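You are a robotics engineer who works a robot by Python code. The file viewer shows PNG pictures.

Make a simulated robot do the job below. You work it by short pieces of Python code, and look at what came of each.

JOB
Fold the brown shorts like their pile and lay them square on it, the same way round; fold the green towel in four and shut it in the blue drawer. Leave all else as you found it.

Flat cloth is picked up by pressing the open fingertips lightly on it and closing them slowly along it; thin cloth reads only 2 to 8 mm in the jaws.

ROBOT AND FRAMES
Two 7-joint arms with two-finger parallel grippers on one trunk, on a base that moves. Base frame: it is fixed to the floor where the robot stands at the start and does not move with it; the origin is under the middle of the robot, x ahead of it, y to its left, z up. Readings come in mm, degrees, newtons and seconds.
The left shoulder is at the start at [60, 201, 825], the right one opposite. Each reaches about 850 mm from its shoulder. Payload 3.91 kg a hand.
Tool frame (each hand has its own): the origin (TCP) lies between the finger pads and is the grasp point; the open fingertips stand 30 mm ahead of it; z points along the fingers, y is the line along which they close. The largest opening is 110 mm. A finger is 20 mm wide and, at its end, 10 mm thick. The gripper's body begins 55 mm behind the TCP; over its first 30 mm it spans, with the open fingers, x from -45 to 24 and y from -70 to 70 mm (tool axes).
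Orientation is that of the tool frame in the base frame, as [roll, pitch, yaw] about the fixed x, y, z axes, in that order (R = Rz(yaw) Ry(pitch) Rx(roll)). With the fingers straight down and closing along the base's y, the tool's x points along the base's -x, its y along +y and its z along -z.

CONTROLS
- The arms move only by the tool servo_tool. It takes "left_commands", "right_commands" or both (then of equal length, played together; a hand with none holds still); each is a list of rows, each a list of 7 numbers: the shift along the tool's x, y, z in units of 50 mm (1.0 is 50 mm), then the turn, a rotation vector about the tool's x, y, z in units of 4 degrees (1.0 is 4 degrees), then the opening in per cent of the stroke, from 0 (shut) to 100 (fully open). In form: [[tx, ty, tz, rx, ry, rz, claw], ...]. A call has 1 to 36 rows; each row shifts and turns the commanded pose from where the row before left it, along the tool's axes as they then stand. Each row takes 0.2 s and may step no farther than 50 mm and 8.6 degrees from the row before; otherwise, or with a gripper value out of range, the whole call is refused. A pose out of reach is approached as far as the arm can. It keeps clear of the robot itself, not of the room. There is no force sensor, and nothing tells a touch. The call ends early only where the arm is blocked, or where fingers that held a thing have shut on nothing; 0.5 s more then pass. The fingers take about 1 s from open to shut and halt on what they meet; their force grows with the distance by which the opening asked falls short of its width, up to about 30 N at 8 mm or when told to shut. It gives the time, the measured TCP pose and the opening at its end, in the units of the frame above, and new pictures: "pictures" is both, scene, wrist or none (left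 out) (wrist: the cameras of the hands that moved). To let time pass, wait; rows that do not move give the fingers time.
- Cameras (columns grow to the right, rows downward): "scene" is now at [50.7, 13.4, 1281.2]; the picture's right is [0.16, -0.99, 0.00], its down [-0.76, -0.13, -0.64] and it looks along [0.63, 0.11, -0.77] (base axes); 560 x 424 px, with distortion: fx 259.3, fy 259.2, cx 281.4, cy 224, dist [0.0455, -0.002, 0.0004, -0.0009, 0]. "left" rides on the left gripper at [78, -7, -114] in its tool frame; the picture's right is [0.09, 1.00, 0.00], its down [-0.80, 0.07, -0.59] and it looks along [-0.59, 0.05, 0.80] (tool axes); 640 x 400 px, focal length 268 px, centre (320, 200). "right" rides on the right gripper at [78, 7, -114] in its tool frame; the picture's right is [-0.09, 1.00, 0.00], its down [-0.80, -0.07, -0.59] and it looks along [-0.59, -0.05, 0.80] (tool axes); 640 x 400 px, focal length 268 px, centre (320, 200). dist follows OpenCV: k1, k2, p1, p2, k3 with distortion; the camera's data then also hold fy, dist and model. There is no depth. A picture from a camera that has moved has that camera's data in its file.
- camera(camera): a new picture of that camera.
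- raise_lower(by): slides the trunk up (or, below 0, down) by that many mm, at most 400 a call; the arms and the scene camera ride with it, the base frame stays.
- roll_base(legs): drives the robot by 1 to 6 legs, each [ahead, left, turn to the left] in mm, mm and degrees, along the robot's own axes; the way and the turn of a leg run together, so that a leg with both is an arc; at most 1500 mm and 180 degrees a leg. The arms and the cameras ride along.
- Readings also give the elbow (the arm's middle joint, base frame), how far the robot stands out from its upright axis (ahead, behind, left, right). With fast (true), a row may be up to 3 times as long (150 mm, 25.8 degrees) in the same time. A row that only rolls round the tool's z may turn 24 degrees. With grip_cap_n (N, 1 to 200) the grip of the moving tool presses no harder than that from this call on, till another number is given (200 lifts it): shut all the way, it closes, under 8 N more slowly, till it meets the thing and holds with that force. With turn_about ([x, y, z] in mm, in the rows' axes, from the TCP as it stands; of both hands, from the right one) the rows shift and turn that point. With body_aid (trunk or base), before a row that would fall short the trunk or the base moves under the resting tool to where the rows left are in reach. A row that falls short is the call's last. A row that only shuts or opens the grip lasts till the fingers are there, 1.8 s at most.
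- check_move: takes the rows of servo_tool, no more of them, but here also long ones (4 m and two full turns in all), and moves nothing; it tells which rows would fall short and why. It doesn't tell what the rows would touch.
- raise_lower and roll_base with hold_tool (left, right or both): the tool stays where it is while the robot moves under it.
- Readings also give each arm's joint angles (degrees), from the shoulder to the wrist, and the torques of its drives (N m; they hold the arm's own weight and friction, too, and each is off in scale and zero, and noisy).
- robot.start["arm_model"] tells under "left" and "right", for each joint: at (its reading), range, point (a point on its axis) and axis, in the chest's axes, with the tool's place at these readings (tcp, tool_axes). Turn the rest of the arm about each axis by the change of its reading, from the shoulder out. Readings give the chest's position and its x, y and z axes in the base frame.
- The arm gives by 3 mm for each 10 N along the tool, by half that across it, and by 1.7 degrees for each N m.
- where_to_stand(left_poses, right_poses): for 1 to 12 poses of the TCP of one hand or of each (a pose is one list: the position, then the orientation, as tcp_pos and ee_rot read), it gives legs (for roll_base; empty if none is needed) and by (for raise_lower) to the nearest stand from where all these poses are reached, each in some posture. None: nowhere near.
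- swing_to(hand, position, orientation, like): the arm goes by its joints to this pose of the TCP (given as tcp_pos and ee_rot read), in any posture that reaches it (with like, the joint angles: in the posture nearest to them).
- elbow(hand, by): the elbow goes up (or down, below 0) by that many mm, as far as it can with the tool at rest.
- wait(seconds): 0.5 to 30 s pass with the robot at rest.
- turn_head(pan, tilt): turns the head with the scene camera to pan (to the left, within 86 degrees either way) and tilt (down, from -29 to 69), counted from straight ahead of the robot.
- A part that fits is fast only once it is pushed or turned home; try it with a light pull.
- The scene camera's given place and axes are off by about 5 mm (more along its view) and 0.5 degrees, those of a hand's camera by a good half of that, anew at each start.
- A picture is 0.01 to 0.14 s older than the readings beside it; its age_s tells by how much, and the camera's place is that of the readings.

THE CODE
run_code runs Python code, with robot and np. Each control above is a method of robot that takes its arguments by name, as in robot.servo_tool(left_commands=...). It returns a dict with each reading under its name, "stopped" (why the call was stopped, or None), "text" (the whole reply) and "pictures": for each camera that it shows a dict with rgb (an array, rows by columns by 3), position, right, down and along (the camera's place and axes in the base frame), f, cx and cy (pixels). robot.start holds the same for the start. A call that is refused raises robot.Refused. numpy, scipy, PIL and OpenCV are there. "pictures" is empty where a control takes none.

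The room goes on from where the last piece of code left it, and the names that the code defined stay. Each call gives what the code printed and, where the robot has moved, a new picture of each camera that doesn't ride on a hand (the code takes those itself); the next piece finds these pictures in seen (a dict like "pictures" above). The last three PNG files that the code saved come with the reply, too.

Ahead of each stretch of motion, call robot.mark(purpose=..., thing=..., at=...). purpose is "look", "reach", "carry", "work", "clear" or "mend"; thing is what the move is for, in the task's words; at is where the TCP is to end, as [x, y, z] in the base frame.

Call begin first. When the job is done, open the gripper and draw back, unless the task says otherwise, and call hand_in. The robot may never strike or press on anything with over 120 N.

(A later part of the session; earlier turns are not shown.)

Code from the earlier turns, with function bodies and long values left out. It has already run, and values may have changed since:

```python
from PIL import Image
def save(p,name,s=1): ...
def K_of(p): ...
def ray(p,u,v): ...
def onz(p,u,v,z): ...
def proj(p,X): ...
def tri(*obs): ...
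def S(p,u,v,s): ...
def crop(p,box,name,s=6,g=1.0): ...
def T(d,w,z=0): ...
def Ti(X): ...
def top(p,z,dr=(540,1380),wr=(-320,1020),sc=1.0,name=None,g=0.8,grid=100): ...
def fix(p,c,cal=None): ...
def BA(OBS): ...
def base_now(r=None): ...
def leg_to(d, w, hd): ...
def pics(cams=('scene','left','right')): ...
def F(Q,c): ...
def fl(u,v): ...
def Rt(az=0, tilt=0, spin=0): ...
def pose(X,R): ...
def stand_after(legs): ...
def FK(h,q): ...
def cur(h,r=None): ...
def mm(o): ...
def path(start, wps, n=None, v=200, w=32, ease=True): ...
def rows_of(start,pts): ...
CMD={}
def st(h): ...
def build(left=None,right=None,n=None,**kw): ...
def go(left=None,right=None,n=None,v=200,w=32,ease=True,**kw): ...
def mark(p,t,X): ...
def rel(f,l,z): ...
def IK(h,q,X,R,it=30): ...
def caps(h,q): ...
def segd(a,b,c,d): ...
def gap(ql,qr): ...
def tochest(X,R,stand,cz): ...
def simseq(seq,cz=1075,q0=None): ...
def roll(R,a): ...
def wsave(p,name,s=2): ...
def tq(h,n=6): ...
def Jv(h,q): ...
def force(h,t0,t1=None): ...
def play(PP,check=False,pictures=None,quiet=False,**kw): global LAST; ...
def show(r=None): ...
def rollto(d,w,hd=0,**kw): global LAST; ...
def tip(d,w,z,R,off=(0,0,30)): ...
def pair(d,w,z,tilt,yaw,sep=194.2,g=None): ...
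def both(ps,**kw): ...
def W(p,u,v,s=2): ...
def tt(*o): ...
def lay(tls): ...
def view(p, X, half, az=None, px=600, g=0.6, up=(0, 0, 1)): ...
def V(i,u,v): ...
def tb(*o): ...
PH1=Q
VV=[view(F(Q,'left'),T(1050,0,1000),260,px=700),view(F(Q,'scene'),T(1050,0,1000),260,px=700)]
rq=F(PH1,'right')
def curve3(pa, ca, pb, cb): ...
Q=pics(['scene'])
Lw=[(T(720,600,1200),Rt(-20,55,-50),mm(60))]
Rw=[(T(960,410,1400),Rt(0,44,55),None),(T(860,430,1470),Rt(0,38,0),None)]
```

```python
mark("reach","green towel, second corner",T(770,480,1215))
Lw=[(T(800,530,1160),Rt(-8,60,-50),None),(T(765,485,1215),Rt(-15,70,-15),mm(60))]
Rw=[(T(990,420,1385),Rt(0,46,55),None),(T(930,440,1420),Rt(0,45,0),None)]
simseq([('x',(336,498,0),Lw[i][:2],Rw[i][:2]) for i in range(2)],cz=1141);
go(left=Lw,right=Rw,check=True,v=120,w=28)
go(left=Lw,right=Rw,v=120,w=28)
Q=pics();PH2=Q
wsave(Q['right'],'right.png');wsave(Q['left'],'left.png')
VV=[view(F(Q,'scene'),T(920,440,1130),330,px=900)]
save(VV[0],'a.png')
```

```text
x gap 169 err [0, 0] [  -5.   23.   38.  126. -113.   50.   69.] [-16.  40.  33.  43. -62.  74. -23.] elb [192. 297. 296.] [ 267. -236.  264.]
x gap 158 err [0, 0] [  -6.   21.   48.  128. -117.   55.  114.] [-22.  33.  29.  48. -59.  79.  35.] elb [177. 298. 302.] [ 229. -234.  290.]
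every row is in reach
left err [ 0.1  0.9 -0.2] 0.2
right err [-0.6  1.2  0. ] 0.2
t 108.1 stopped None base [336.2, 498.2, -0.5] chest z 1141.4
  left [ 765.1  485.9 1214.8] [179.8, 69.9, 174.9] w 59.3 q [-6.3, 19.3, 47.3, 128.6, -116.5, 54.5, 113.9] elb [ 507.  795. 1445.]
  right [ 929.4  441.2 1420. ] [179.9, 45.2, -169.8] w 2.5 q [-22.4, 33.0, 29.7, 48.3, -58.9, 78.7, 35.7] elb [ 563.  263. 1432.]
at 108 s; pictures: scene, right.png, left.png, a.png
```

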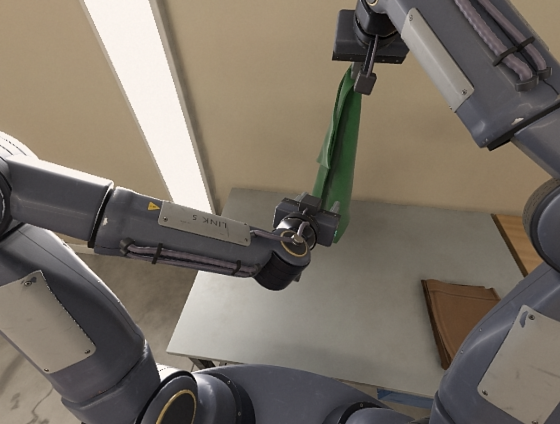

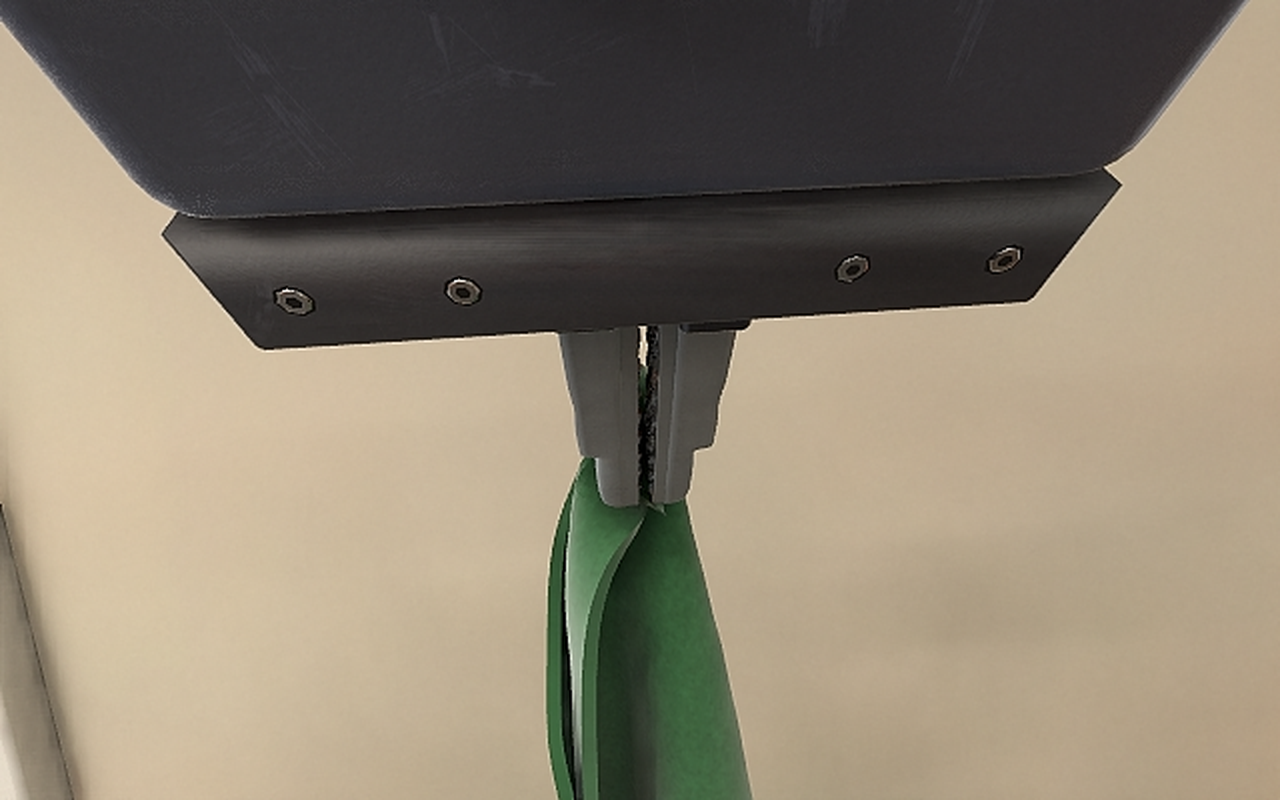

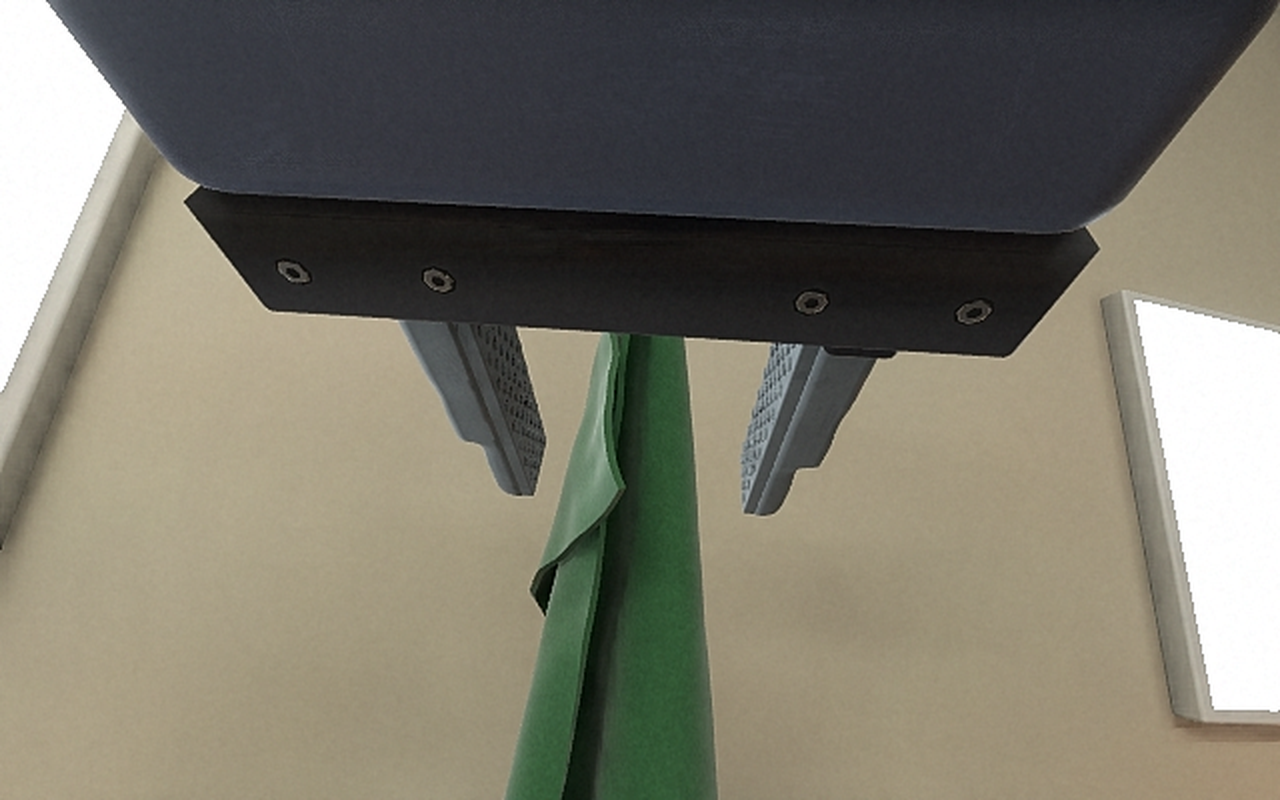

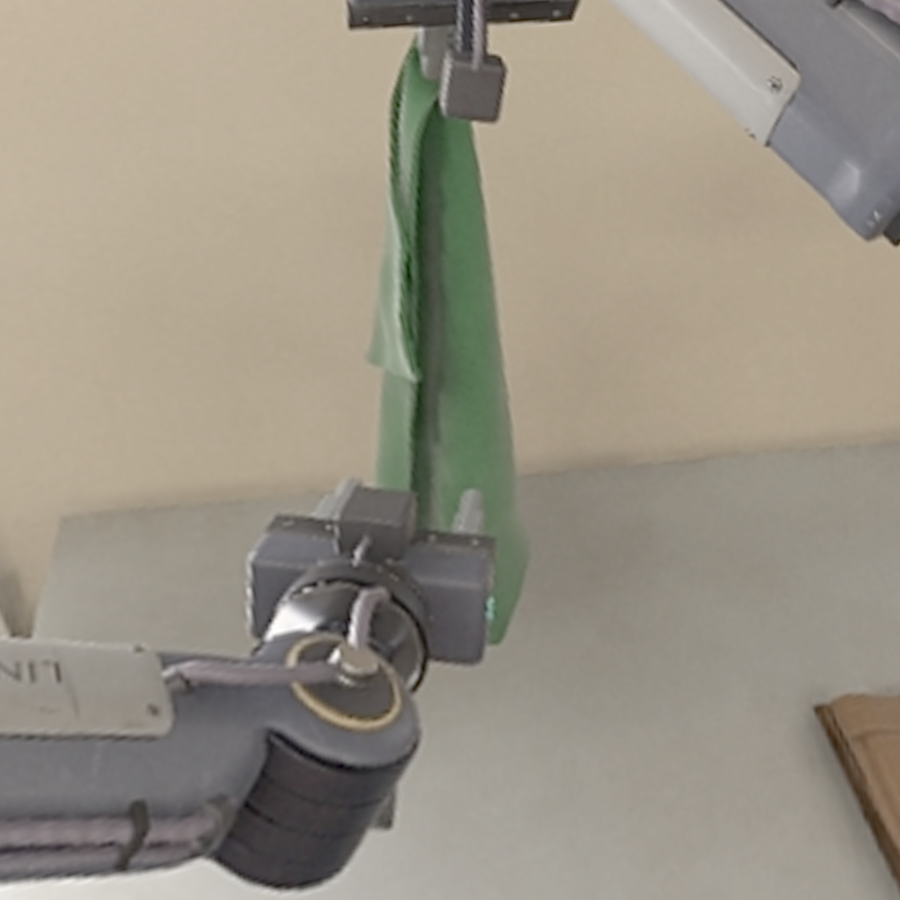

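```python
lq,rq,sq=F(PH2,'left'),F(PH2,'right'),F(PH2,'scene')
print('A',tt(W(lq,625,487),(VV[0],417,379)))
print('knee',tt(W(lq,532,590),(VV[0],368,362)))
print('long edge L/S',curve3(lq,[W(lq,*p)[1:] for p in [(621,370),(617,420),(604,540),(590,640),(575,760)]],VV[0],[(428,110),(415,200),(415,260),(418,380),(414,490)]))
print('long edge L/R',curve3(rq,[W(rq,*p)[1:] for p in [(593,640),(590,700),(592,790)]],lq,[W(lq,*p)[1:] for p in [(624,335),(621,370),(617,420),(604,540)]]))
print('short edge',curve3(lq,[W(lq,*p)[1:] for p in [(611,345),(606,400),(612,455)]],VV[0],[(397,100),(393,190),(400,250),(398,300),(410,350),(417,379)]))
print('low edge',curve3(lq,[W(lq,*p)[1:] for p in [(608,512),(580,540),(560,562)]],VV[0],[(417,379),(400,376),(385,368),(368,362)]))
V2=[view(lq,T(890,450,1190),90,px=700),view(sq,T(890,450,1190),90,px=700)]
Image.fromarray(np.hstack([V2[0]['rgb'],V2[1]['rgb']])).save('a.png')
```

```text
A (array([ 898.4,  463.2, 1212.7]), [1.4, 1.4])
knee (array([1004.3,  494.5, 1153.8]), [0.7, 0.7])
long edge L/S [([983.0, 455.0, 1303.0], 0.0), ([958.0, 459.0, 1261.0], 0.1), ([966.0, 458.0, 1188.0], 0.0), ([985.0, 458.0, 1129.0], 0.0), ([957.0, 464.0, 1074.0], 0.0)]
long edge L/R [([981.0, 458.0, 1329.0], 2.8), ([961.0, 461.0, 1320.0], 1.7), ([942.0, 462.0, 1306.0], 0.0)]
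short edge [([934.0, 471.0, 1301.0], 0.0), ([916.0, 473.0, 1261.0], 0.1), ([910.0, 468.0, 1230.0], 0.0)]
low edge [([916.0, 466.0, 1201.0], 0.1), ([942.0, 476.0, 1186.0], 0.1), ([969.0, 483.0, 1173.0], 0.1)]
at 108 s; pictures: a.png
```

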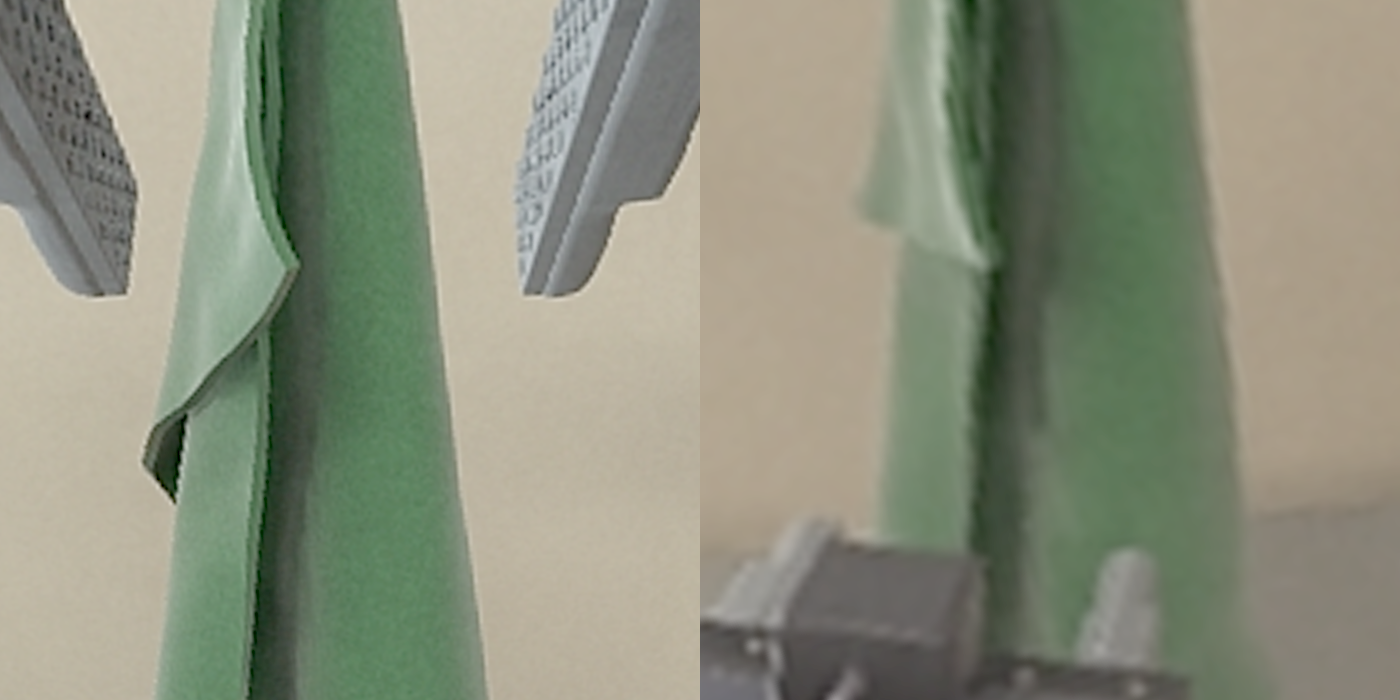

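```python
RA=Rt(6,70,6)
XA=tip(918,466,1209,RA)
mark("reach","green towel, second corner",XA)
go(left=[(tip(868,460,1226,RA),RA,mm(36)),(XA,RA,mm(36))],v=110,w=28)
Q=pics();PH3=Q
wsave(Q['left'],'left.png')
V2=[view(F(Q,'left'),T(905,463,1205),60,px=700),view(F(Q,'scene'),T(905,463,1205),90,px=700)]
Image.fromarray(np.hstack([V2[0]['rgb'],V2[1]['rgb']])).save('a.png')
```

```text
left err [-0.1  0.6 -0.4] 0.1
t 110.3 stopped None base [336.2, 498.2, -0.5] chest z 1141.5
  left [ 889.8  463.7 1218.9] [179.7, 70.1, -164.0] w 36.3 q [-16.7, 41.7, 37.9, 99.6, -114.5, 73.5, 106.7] elb [ 611.  722. 1401.]
  right [ 929.   440.6 1419.9] [179.9, 45.2, -169.8] w 2.5 q [-22.4, 32.8, 29.7, 48.6, -58.9, 78.6, 35.8] elb [ 562.  263. 1433.]
at 110 s; pictures: scene, left.png, a.png
```

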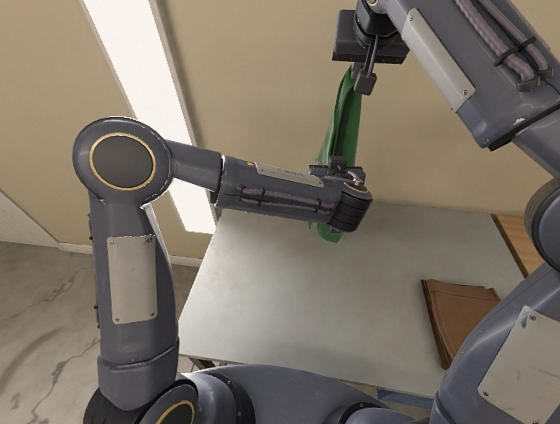

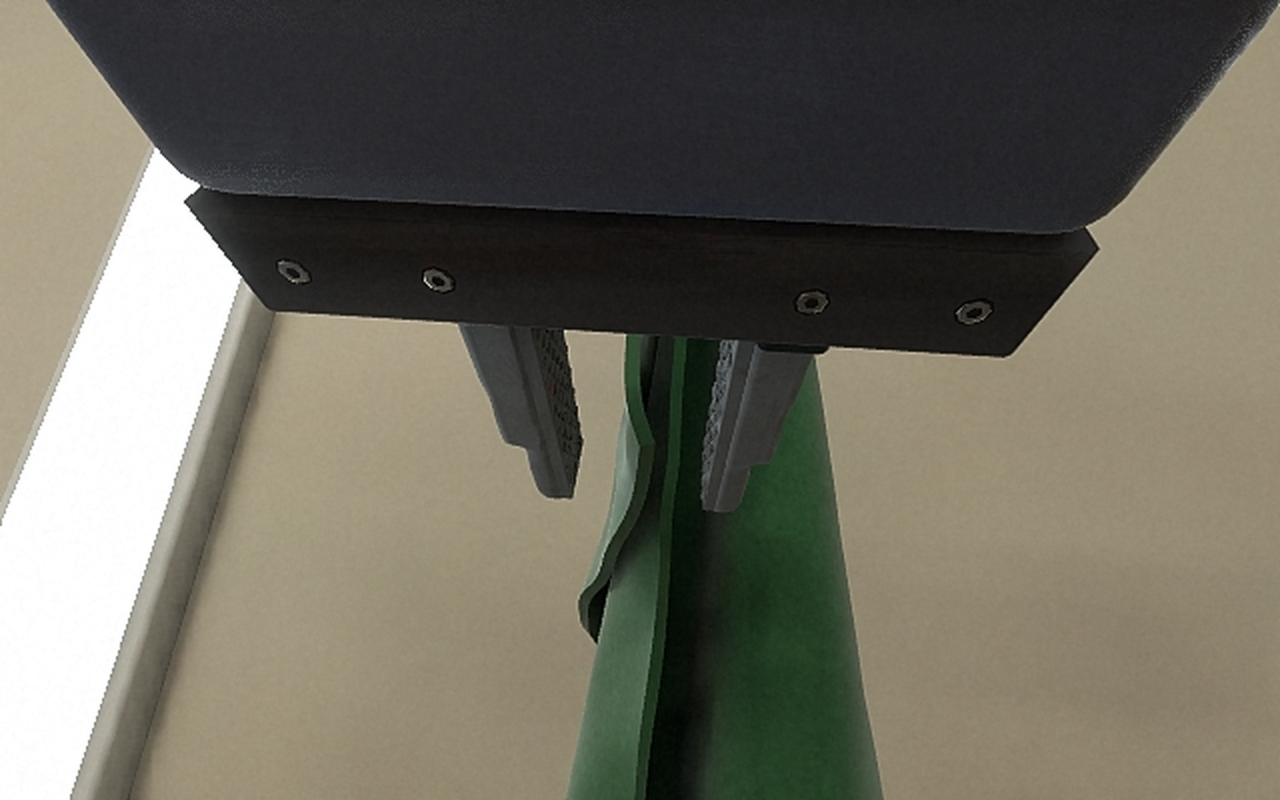

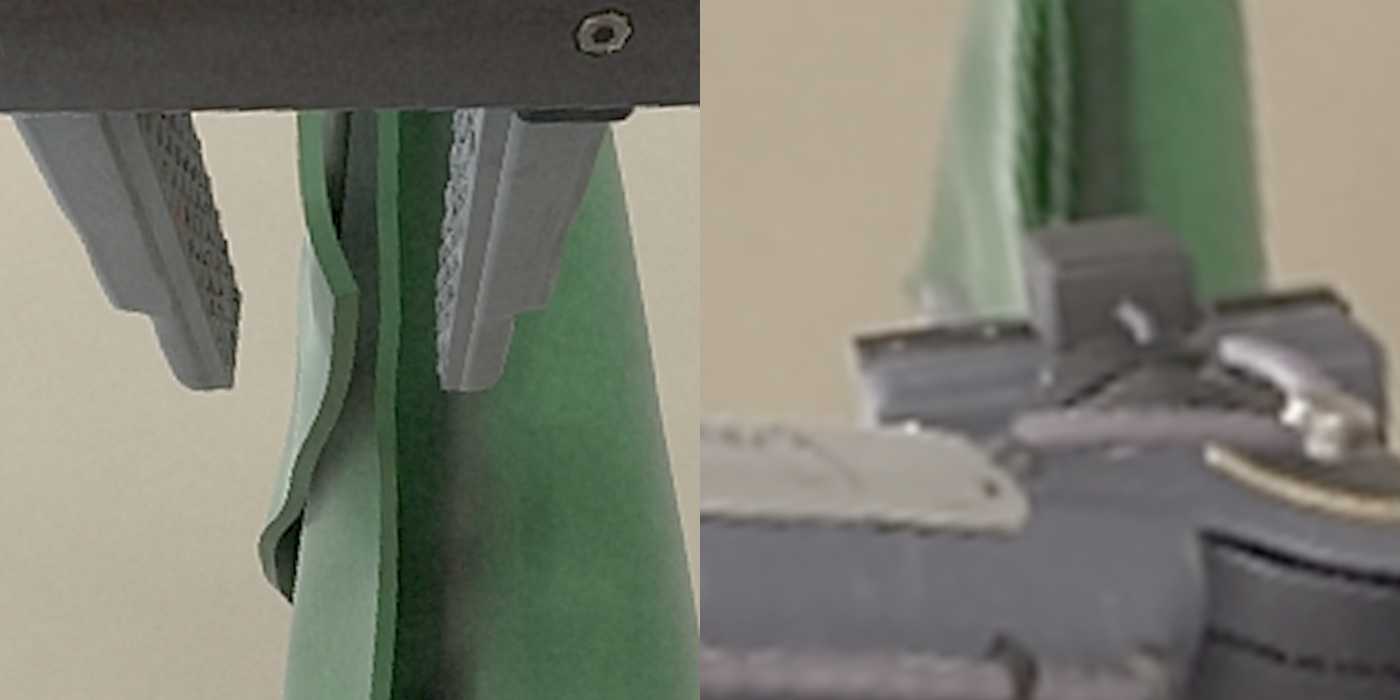

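```python
l3=F(PH3,'left')
XA3,e=tri(W(lq,621,487),W(l3,647,445));print('A',Ti(XA3),e,'in tool',RA.inv().apply(XA3-cur('left')[0]))
E=curve3(l3,[W(l3,*p)[1:] for p in [(679,350),(674,430),(666,520),(660,620),(650,750)]],lq,[W(lq,*p)[1:] for p in [(621,340),(618,400),(611,470),(603,540),(588,640),(569,790)]])
print(E,[np.round(RA.inv().apply(T(*p[0])-cur('left')[0])) for p in E])
```

```text
A [ 900.73844576  463.21059177 1213.3       ] [0.6, 0.6] in tool [ 1.57294254 -1.59149252 12.05168052]
[([952.0, 461.0, 1263.0], 0.1), ([952.0, 461.0, 1231.0], 0.2), ([951.0, 461.0, 1198.0], 0.2), ([957.0, 462.0, 1164.0], 0.1), ([962.0, 463.0, 1124.0], 0.4)] [array([-62.,  -9.,  43.]), array([-32.,  -9.,  54.]), array([-1., -9., 64.]), array([29., -9., 81.]), array([ 65.,  -8., 100.])]
at 110 s; pictures: none, as the robot has not moved
```

```python
X=CMD['left'][0]+RA.apply([0,0,6])
go(left=[(X,RA,mm(22)),(X,RA,0)],n=5,ease=False,quiet=True)
go(left=[(None,None,0)],n=2)
Q=pics(['left']);wsave(Q['left'],'left.png')
```

```text
left err [-0.3  1.1  0.2] 0.1
t 114.0 stopped None base [336.2, 498.2, -0.5] chest z 1141.5
  left [ 895.3  464.7 1217.4] [-179.9, 69.9, -163.6] w 3.0 q [-16.4, 42.0, 37.7, 98.9, -114.7, 72.7, 106.5] elb [ 613.  723. 1399.]
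  right [ 929.2  440.7 1419.9] [179.9, 45.2, -169.8] w 2.5 q [-22.4, 32.8, 29.7, 48.6, -58.9, 78.6, 35.8] elb [ 562.  263. 1432.]
at 114 s; pictures: scene, left.png
```

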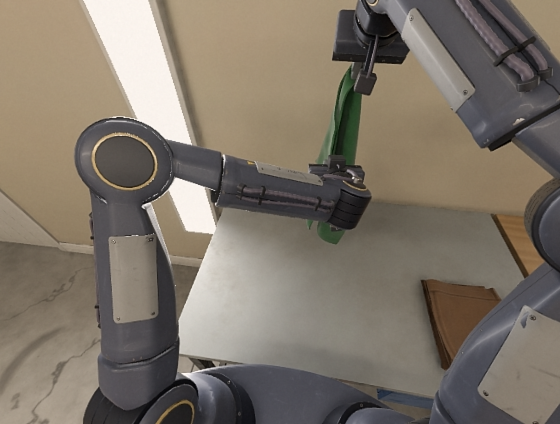

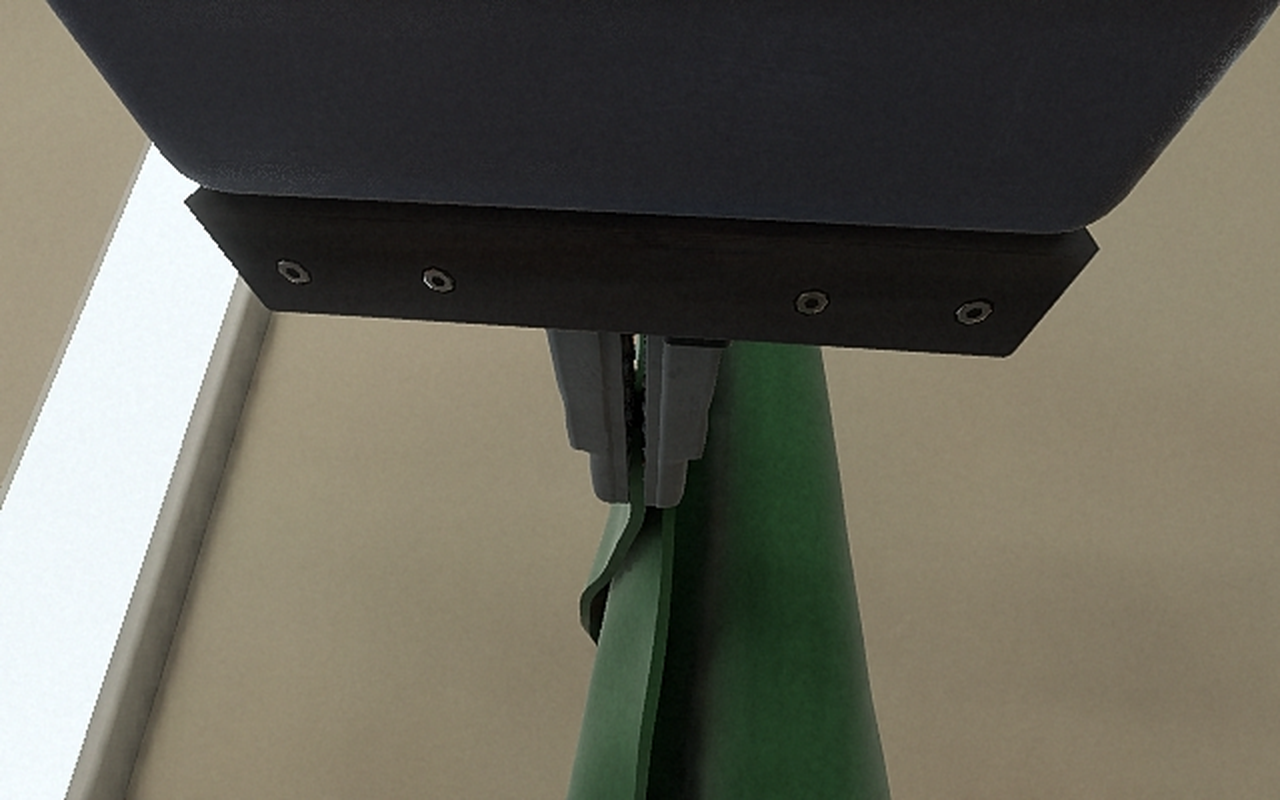

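```python
def tp(d,w,z,tilt,yaw,sep,g=None):
    a=np.radians(yaw);u=np.array([-np.sin(a),np.cos(a)])*sep/2
    RL_,RR_=Rt(yaw,tilt,-90+yaw),Rt(yaw,tilt,90+yaw)
    return ((tip(d+u[0],w+u[1],z,RL_),RL_,g),(tip(d-u[0],w-u[1],z,RR_),RR_,g))
mid=((tip(895,550,1262,Rt(10,56,-35)),Rt(10,56,-35),None),(tip(945,410,1378,Rt(10,42,55)),Rt(10,42,55),None))
ps=[mid,tp(890,470,1335,36,22,232)]
mark("work","green towel, spread",ps[-1][0][0])
simseq([('x',(336,498,0),p[0][:2],p[1][:2]) for p in ps],cz=1141);
both(ps,check=True,v=110,w=32)
both(ps,v=110,w=32)
Q=pics();PH4=Q
wsave(Q['right'],'right.png');wsave(Q['left'],'left.png')
VV=[view(F(Q,'scene'),T(900,470,1130),380,px=900)]
save(VV[0],'a.png')
```

```text
x gap 62 err [0, 0] [ -9.  27.  42.  95. -87.  68.  39.] [ -8.  29.  39.  55. -52.  75. -21.] elb [207. 283. 293.] [ 221. -280.  286.]
x gap 63 err [0, 0] [-12.  28.  48.  70. -66.  96. -20.] [  9.  28.  51.  60. -44.  75. -83.] elb [211. 272. 294.] [ 215. -328.  272.]
every row is in reach
left err [-0.4  0.9  0. ] 0.2
right err [-0.6  0.1  0.3] 0.1
t 118.1 stopped None base [336.2, 498.2, -0.5] chest z 1141.6
  left [ 829.8  571.8 1359.3] [144.1, 0.0, 122.1] w 3.0 q [-11.7, 26.4, 47.8, 71.4, -65.8, 96.0, -20.3] elb [ 544.  772. 1437.]
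  right [ 916.5  356.  1359.6] [-143.9, 0.0, -57.8] w 2.5 q [8.9, 27.7, 50.8, 60.6, -43.7, 75.1, -82.9] elb [ 547.  169. 1415.]
at 118 s; pictures: scene, right.png, left.png, a.png
```

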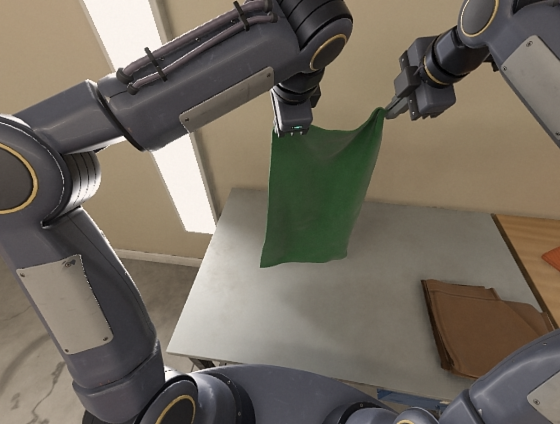

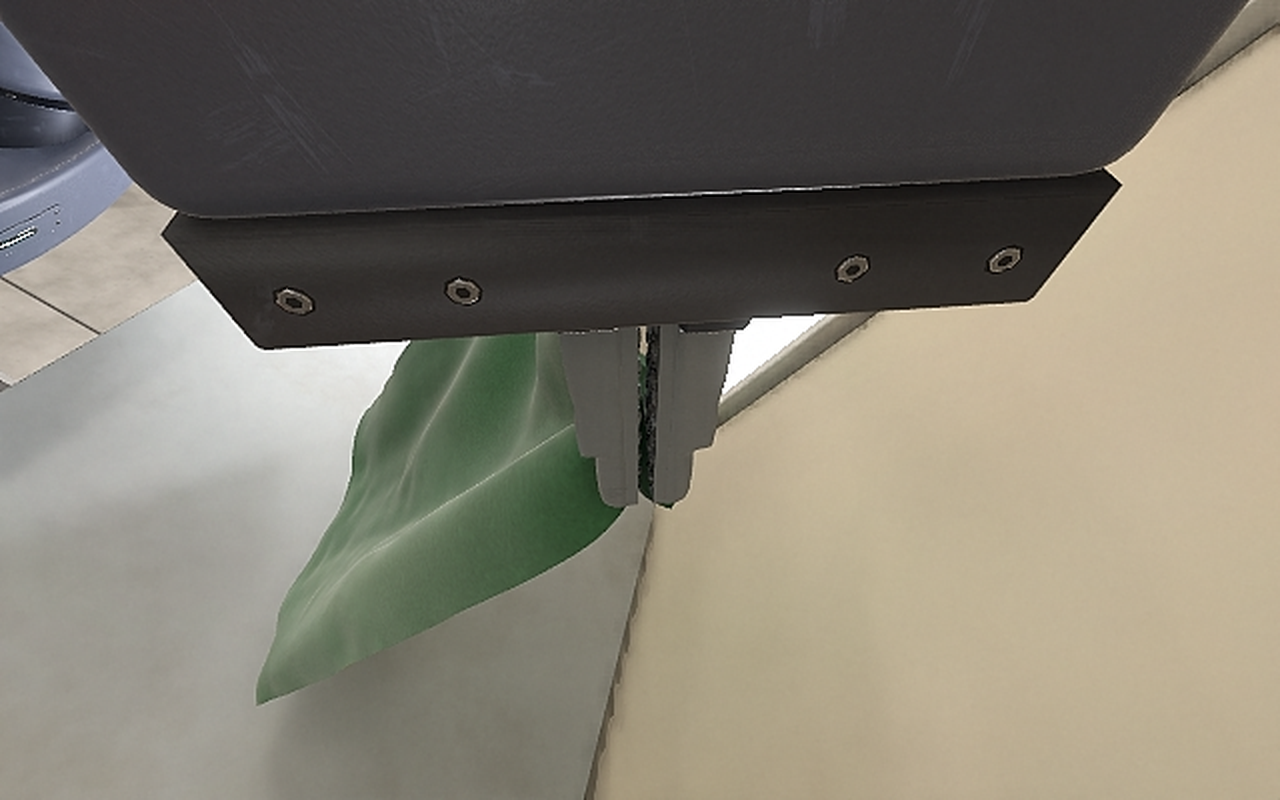

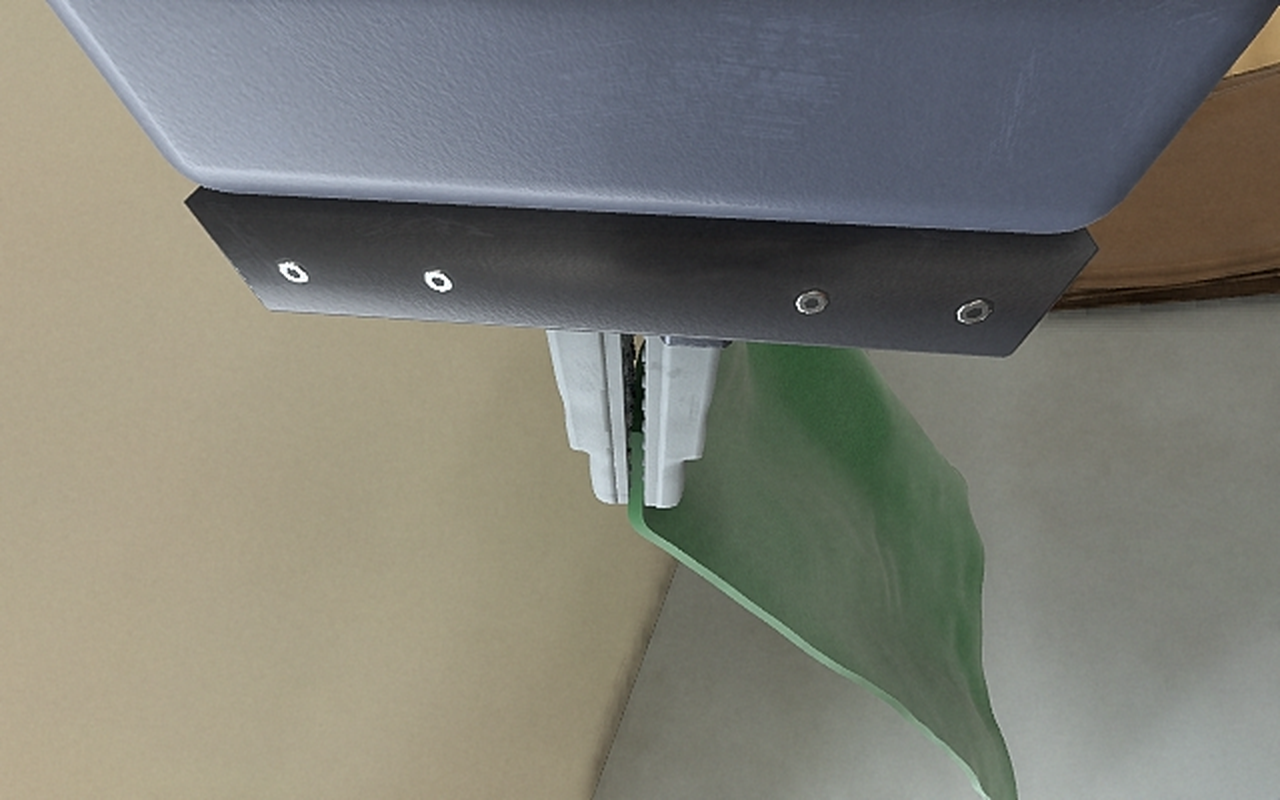

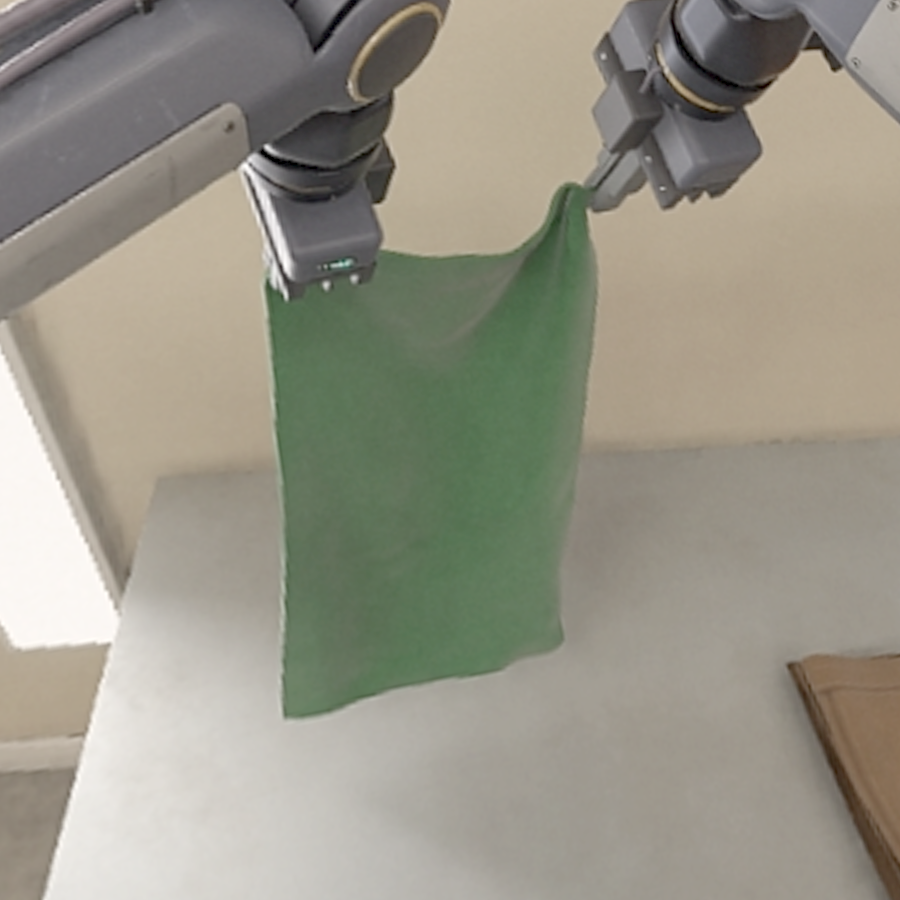

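```python
lq,rq=F(PH4,'left'),F(PH4,'right')
E_,e=tt((VV[0],563,640),W(rq,256,705));print('E',E_,e)
D_=Ti(onz(VV[0],284,717,E_[2]));print('D',D_,np.linalg.norm(D_-E_))
print(curve3(VV[0],[(284,715),(285,640),(281,500),(274,380)],lq,[W(lq,*p)[1:] for p in [(637,525),(720,585),(830,665),(890,702),(950,758),(985,799),(1030,850)]]))
print('bottom',[np.round(Ti(onz(VV[0],u,v,E_[2]))).tolist() for u,v in [(330,710),(380,693),(440,680),(500,669),(520,656)]])
print(proj(VV[0],[tip(0,0,0,Rt())*0+cur(h)[0]+cur(h)[1].apply([0,0,30]) for h in ('left','right')]))
V2=view(F(PH4,'scene'),cur('right')[0],70,px=700);save(V2,'a.png')
```

```text
E [888.2 354.  864.4] [3.1, 3.1]
D [816.66546388 637.98944499 864.4       ] 292.8603672837519
[([812.0, 636.0, 875.0], 0.0), ([816.0, 620.0, 991.0], 0.1), ([825.0, 602.0, 1155.0], 0.0), ([844.0, 595.0, 1253.0], 0.1)]
bottom [[821.0, 594.0, 864.0], [837.0, 544.0, 864.0], [847.0, 484.0, 864.0], [856.0, 422.0, 864.0], [870.0, 399.0, 864.0]]
[[282.48796543 272.20554714]
 [597.00168803 199.00545667]]
at 118 s; pictures: a.png
```

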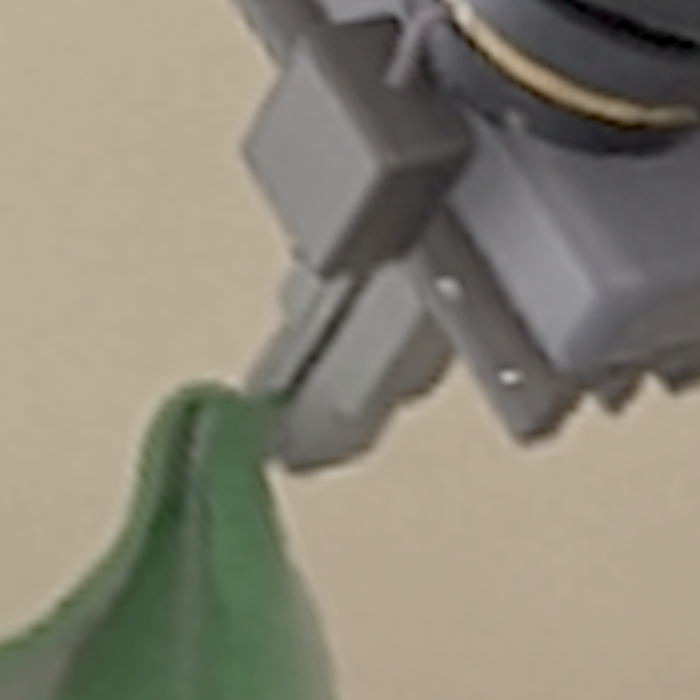

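```python
P0=np.array([770.,400]);ax=np.array([np.cos(np.radians(45)),np.sin(np.radians(45))])
def along(s,z,tilt,yaw=45,sep=280,lat=0,g=None):
    c=P0+s*ax+lat*np.array([-ax[1],ax[0]]);return tp(c[0],c[1],z,tilt,yaw,sep,g)
ps=[along(30,1322,26,38,268),along(-12,1300,20)]
ps2=[along(25,1266,21),along(90,1214,23),along(190,1130,26),along(300,1030,30)]
simseq([('x',(336,498,0),p[0][:2],p[1][:2]) for p in ps+ps2],cz=1141);
mark("work","green towel, first fold",ps2[-1][0][0])
both(ps+ps2,check=True,v=120,w=30)
```

```text
x gap 127 err [0, 0] [-24.  26.  49.  76. -52. 112.  10.] [  21.   25.   57.   61.  -33.   88. -105.] elb [192. 249. 307.] [ 189. -354.  272.]
x gap 147 err [0, 0] [-29.  28.  49.  77. -44. 113.  25.] [  23.   26.   57.   61.  -33.   93. -114.] elb [198. 230. 307.] [ 194. -360.  266.]
x gap 148 err [0, 0] [-22.  26.  48.  84. -45. 106.  23.] [  20.   30.   55.   63.  -36.   87. -111.] elb [196. 253. 305.] [ 217. -358.  255.]
x gap 153 err [0, 0] [-12.  25.  46.  93. -50.  95.  18.] [  15.   39.   52.   63.  -41.   79. -107.] elb [195. 279. 300.] [ 262. -343.  230.]
x gap 159 err [0, 0] [ -0.  28.  40. 100. -60.  80.  14.] [   6.   54.   47.   55.  -48.   69. -104.] elb [215. 303. 282.] [ 329. -298.  178.]
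x gap 157 err [0, 0] [  8.  38.  31.  99. -77.  65.  14.] [  -4.   75.   45.   32.  -51.   62. -110.] elb [266. 321. 239.] [ 385. -211.   89.]
every row is in reach
at 118 s; pictures: scene
```

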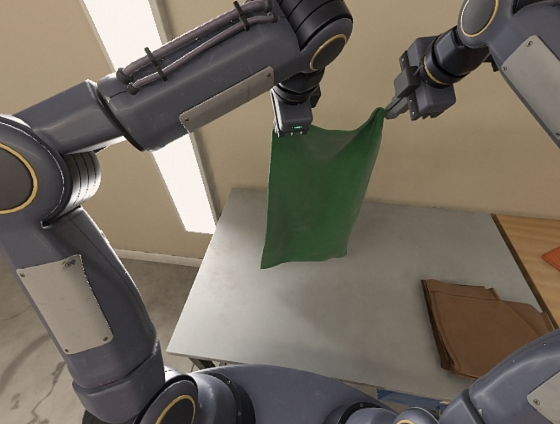

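```python
YW=40
P0=np.array([800.,420]);ax=np.array([np.cos(np.radians(YW)),np.sin(np.radians(YW))])
def along(s,z,tilt,yaw=None,sep=280,lat=0,g=None):
    c=P0+s*ax+lat*np.array([-ax[1],ax[0]]);return tp(c[0],c[1],z,tilt,YW if yaw is None else yaw,sep,g)
ps=[along(25,1322,28,34,268),along(-12,1300,24)]
ps2=[along(25,1266,25),along(90,1214,28),along(190,1130,34),along(290,1036,40)]
simseq([('x',(336,498,0),p[0][:2],p[1][:2]) for p in ps+ps2+[along(130,950,40),along(10,820,40)]],cz=1141);
both(ps,v=100,w=25)
Q=pics(['scene']);save(view(F(Q,'scene'),T(800,420,1100),400,px=800),'b.png')
both(ps2,v=130,w=25)
Q=pics();PH5=Q
wsave(Q['right'],'right.png')
top(F(Q,'scene'),803,dr=(560,1160),wr=(150,850),sc=1.5,grid=50,name='a.png');
```

```text
x gap 127 err [0, 0] [-20.  25.  49.  76. -56. 108.   1.] [  18.   26.   55.   60.  -36.   85. -100.] elb [193. 261. 305.] [ 201. -348.  269.]
x gap 154 err [0, 0] [-24.  26.  49.  79. -50. 110.  15.] [  22.   27.   56.   61.  -34.   88. -108.] elb [195. 249. 306.] [ 198. -358.  265.]
x gap 157 err [0, 0] [-17.  25.  48.  85. -51. 103.  13.] [  19.   31.   55.   63.  -37.   82. -106.] elb [195. 266. 303.] [ 223. -355.  253.]
x gap 161 err [0, 0] [ -9.  25.  45.  92. -57.  92.  10.] [  15.   40.   52.   63.  -42.   73. -102.] elb [201. 285. 295.] [ 267. -342.  226.]
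x gap 164 err [0, 0] [  0.  31.  38.  98. -71.  77.  11.] [   8.   55.   47.   56.  -48.   59. -101.] elb [232. 300. 273.] [ 331. -307.  171.]
x gap 163 err [0, 0] [  6.  43.  28.  96. -90.  65.  16.] [   1.   74.   46.   37.  -52.   49. -107.] elb [285. 309. 226.] [ 383. -239.   86.]
x gap 166 err [0, 0] [ -7.  53.  28. 114. -96.  74.  50.] [ 24.  58.  38.  85. -59.  23. -94.] elb [326. 240. 204.] [ 320. -372.  130.]
x gap 170 err [0, 0] [ -20.   80.   24.  112. -103.   80.   77.] [ 27.  59.  13. 100. -68.  -7. -89.] elb [372. 115.  94.] [ 316. -384.  121.]
left err [-0.3 -1.1 -0.2] 0.4
right err [-2.   1.8 -0. ] 0.5
t 123.8 stopped None base [336.2, 498.2, -0.5] chest z 1141.6
  left [ 691.1  510.6 1327.2] [156.0, -0.2, 139.9] w 3.0 q [-25.5, 24.5, 45.4, 79.6, -47.9, 109.0, 13.7] elb [ 523.  747. 1451.]
  right [ 869.5  299.  1327.4] [-156.0, 0.4, -39.4] w 2.5 q [21.2, 26.3, 55.9, 61.7, -33.1, 87.5, -107.9] elb [ 531.  139. 1408.]
left err [-0.6 -1.1 -0.4] 0.5
right err [-2.2  2.4 -0.2] 0.6
t 128.3 stopped None base [336.2, 498.2, -0.5] chest z 1140.8
  left [ 916.8  700.2 1058.6] [140.3, 0.3, 140.1] w 3.0 q [3.0, 40.2, 23.1, 97.0, -87.0, 61.4, 16.2] elb [ 614.  796. 1380.]
  right [1095.2  489.2 1058.8] [-140.5, 0.1, -39.3] w 2.5 q [0.2, 73.4, 44.5, 38.2, -50.7, 49.3, -106.8] elb [ 717.  259. 1231.]
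at 128 s; pictures: scene, b.png, right.png, a.png
```

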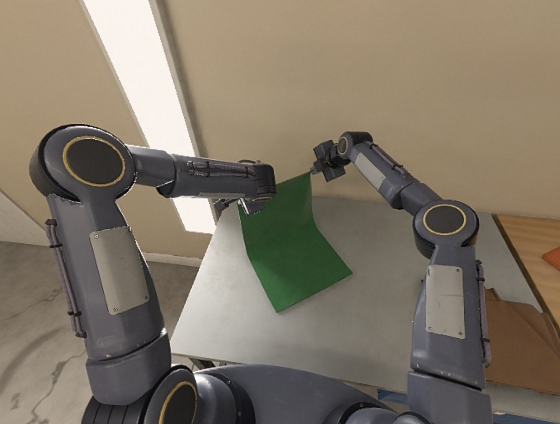

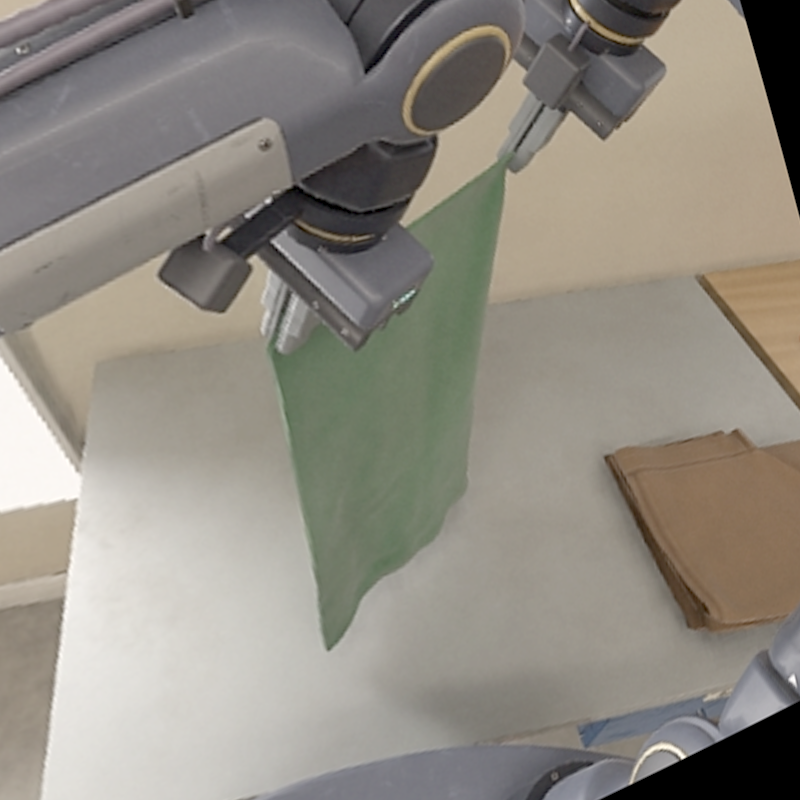

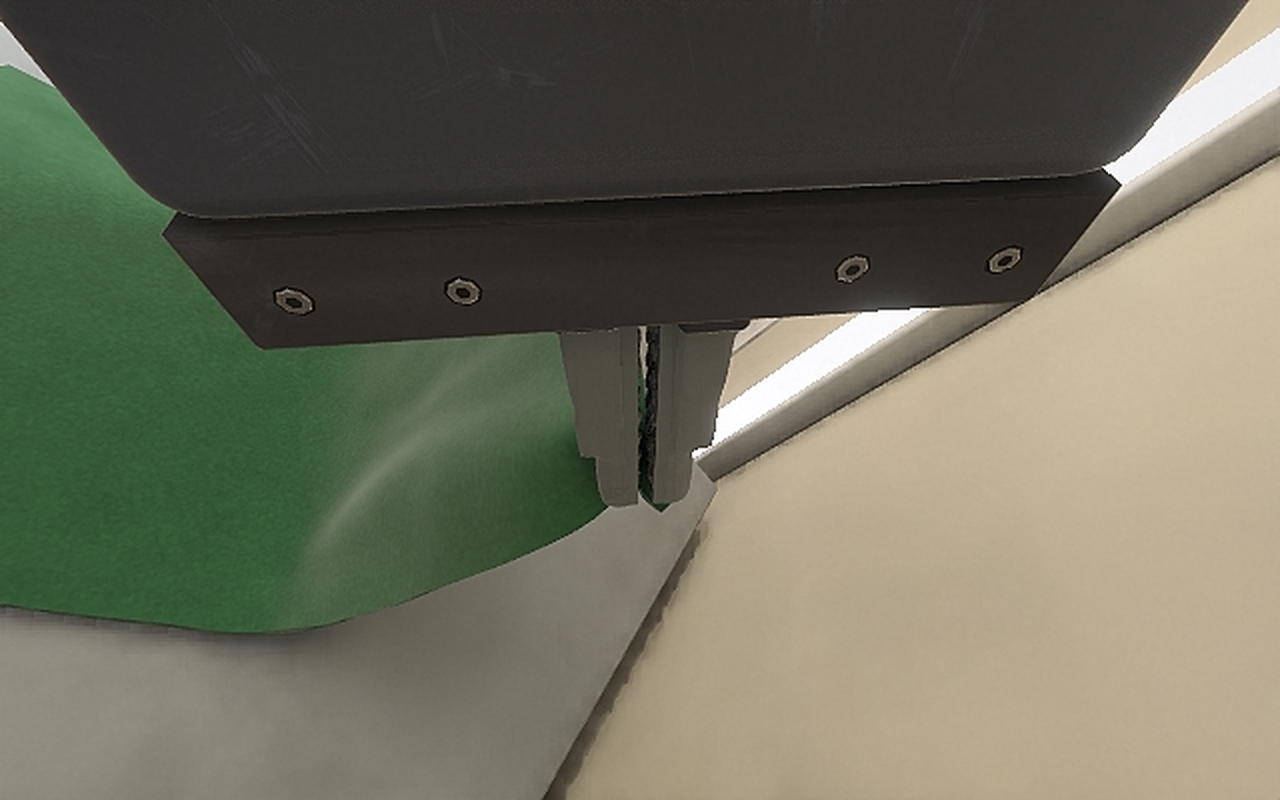

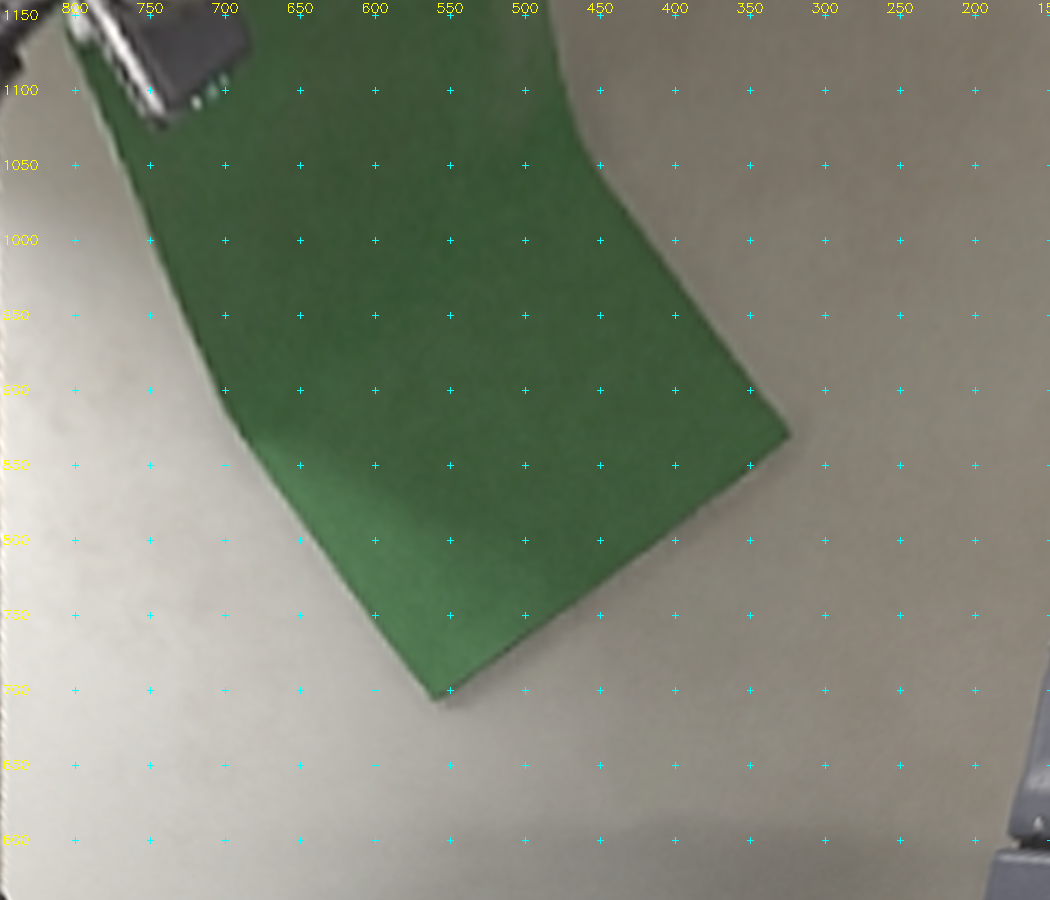

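```python
YW=36.4
P0=np.array([781.5,441.5]);ax=np.array([np.cos(np.radians(YW)),np.sin(np.radians(YW))])
def al2(s,z,tilt,lat=4,sep=273,ds=5,g=None):
    L=along(s+ds,z,tilt,sep=sep,lat=lat,g=g)[0];R=along(s-ds,z,tilt,sep=sep,lat=lat,g=g)[1];return (L,R)
ps=[al2(230,1010,40,-4,ds=1),al2(140,957,39,2,ds=3),al2(70,890,38),al2(38,842,37),al2(26,822,37)]
mark("work","green towel, first fold",ps[-1][0][0])
both(ps,check=True,v=120)
both(ps,v=120)
Q=pics();PH6=Q
wsave(Q['right'],'right.png');wsave(Q['left'],'left.png')
top(F(Q,'scene'),806,dr=(560,1160),wr=(150,850),sc=1.5,grid=50,name='a.png');
```

```text
every row is in reach
left err [-0.3  0.4  0.1] 0.2
right err [-0.9  0.4  0.6] 0.2
t 132.3 stopped None base [336.2, 498.2, -0.5] chest z 1141.2
  left [708.2 562.6 846.1] [143.2, -0.1, 136.8] w 3.0 q [-14.1, 74.1, 20.2, 120.3, -109.2, 73.7, 76.4] elb [ 710.  654. 1256.]
  right [861.6 337.  846.6] [-143.1, 0.0, -43.1] w 2.5 q [-1.9, 58.1, -16.2, 106.2, -56.6, -22.9, -76.1] elb [ 679.  241. 1312.]
at 132 s; pictures: scene, right.png, left.png, a.png
```

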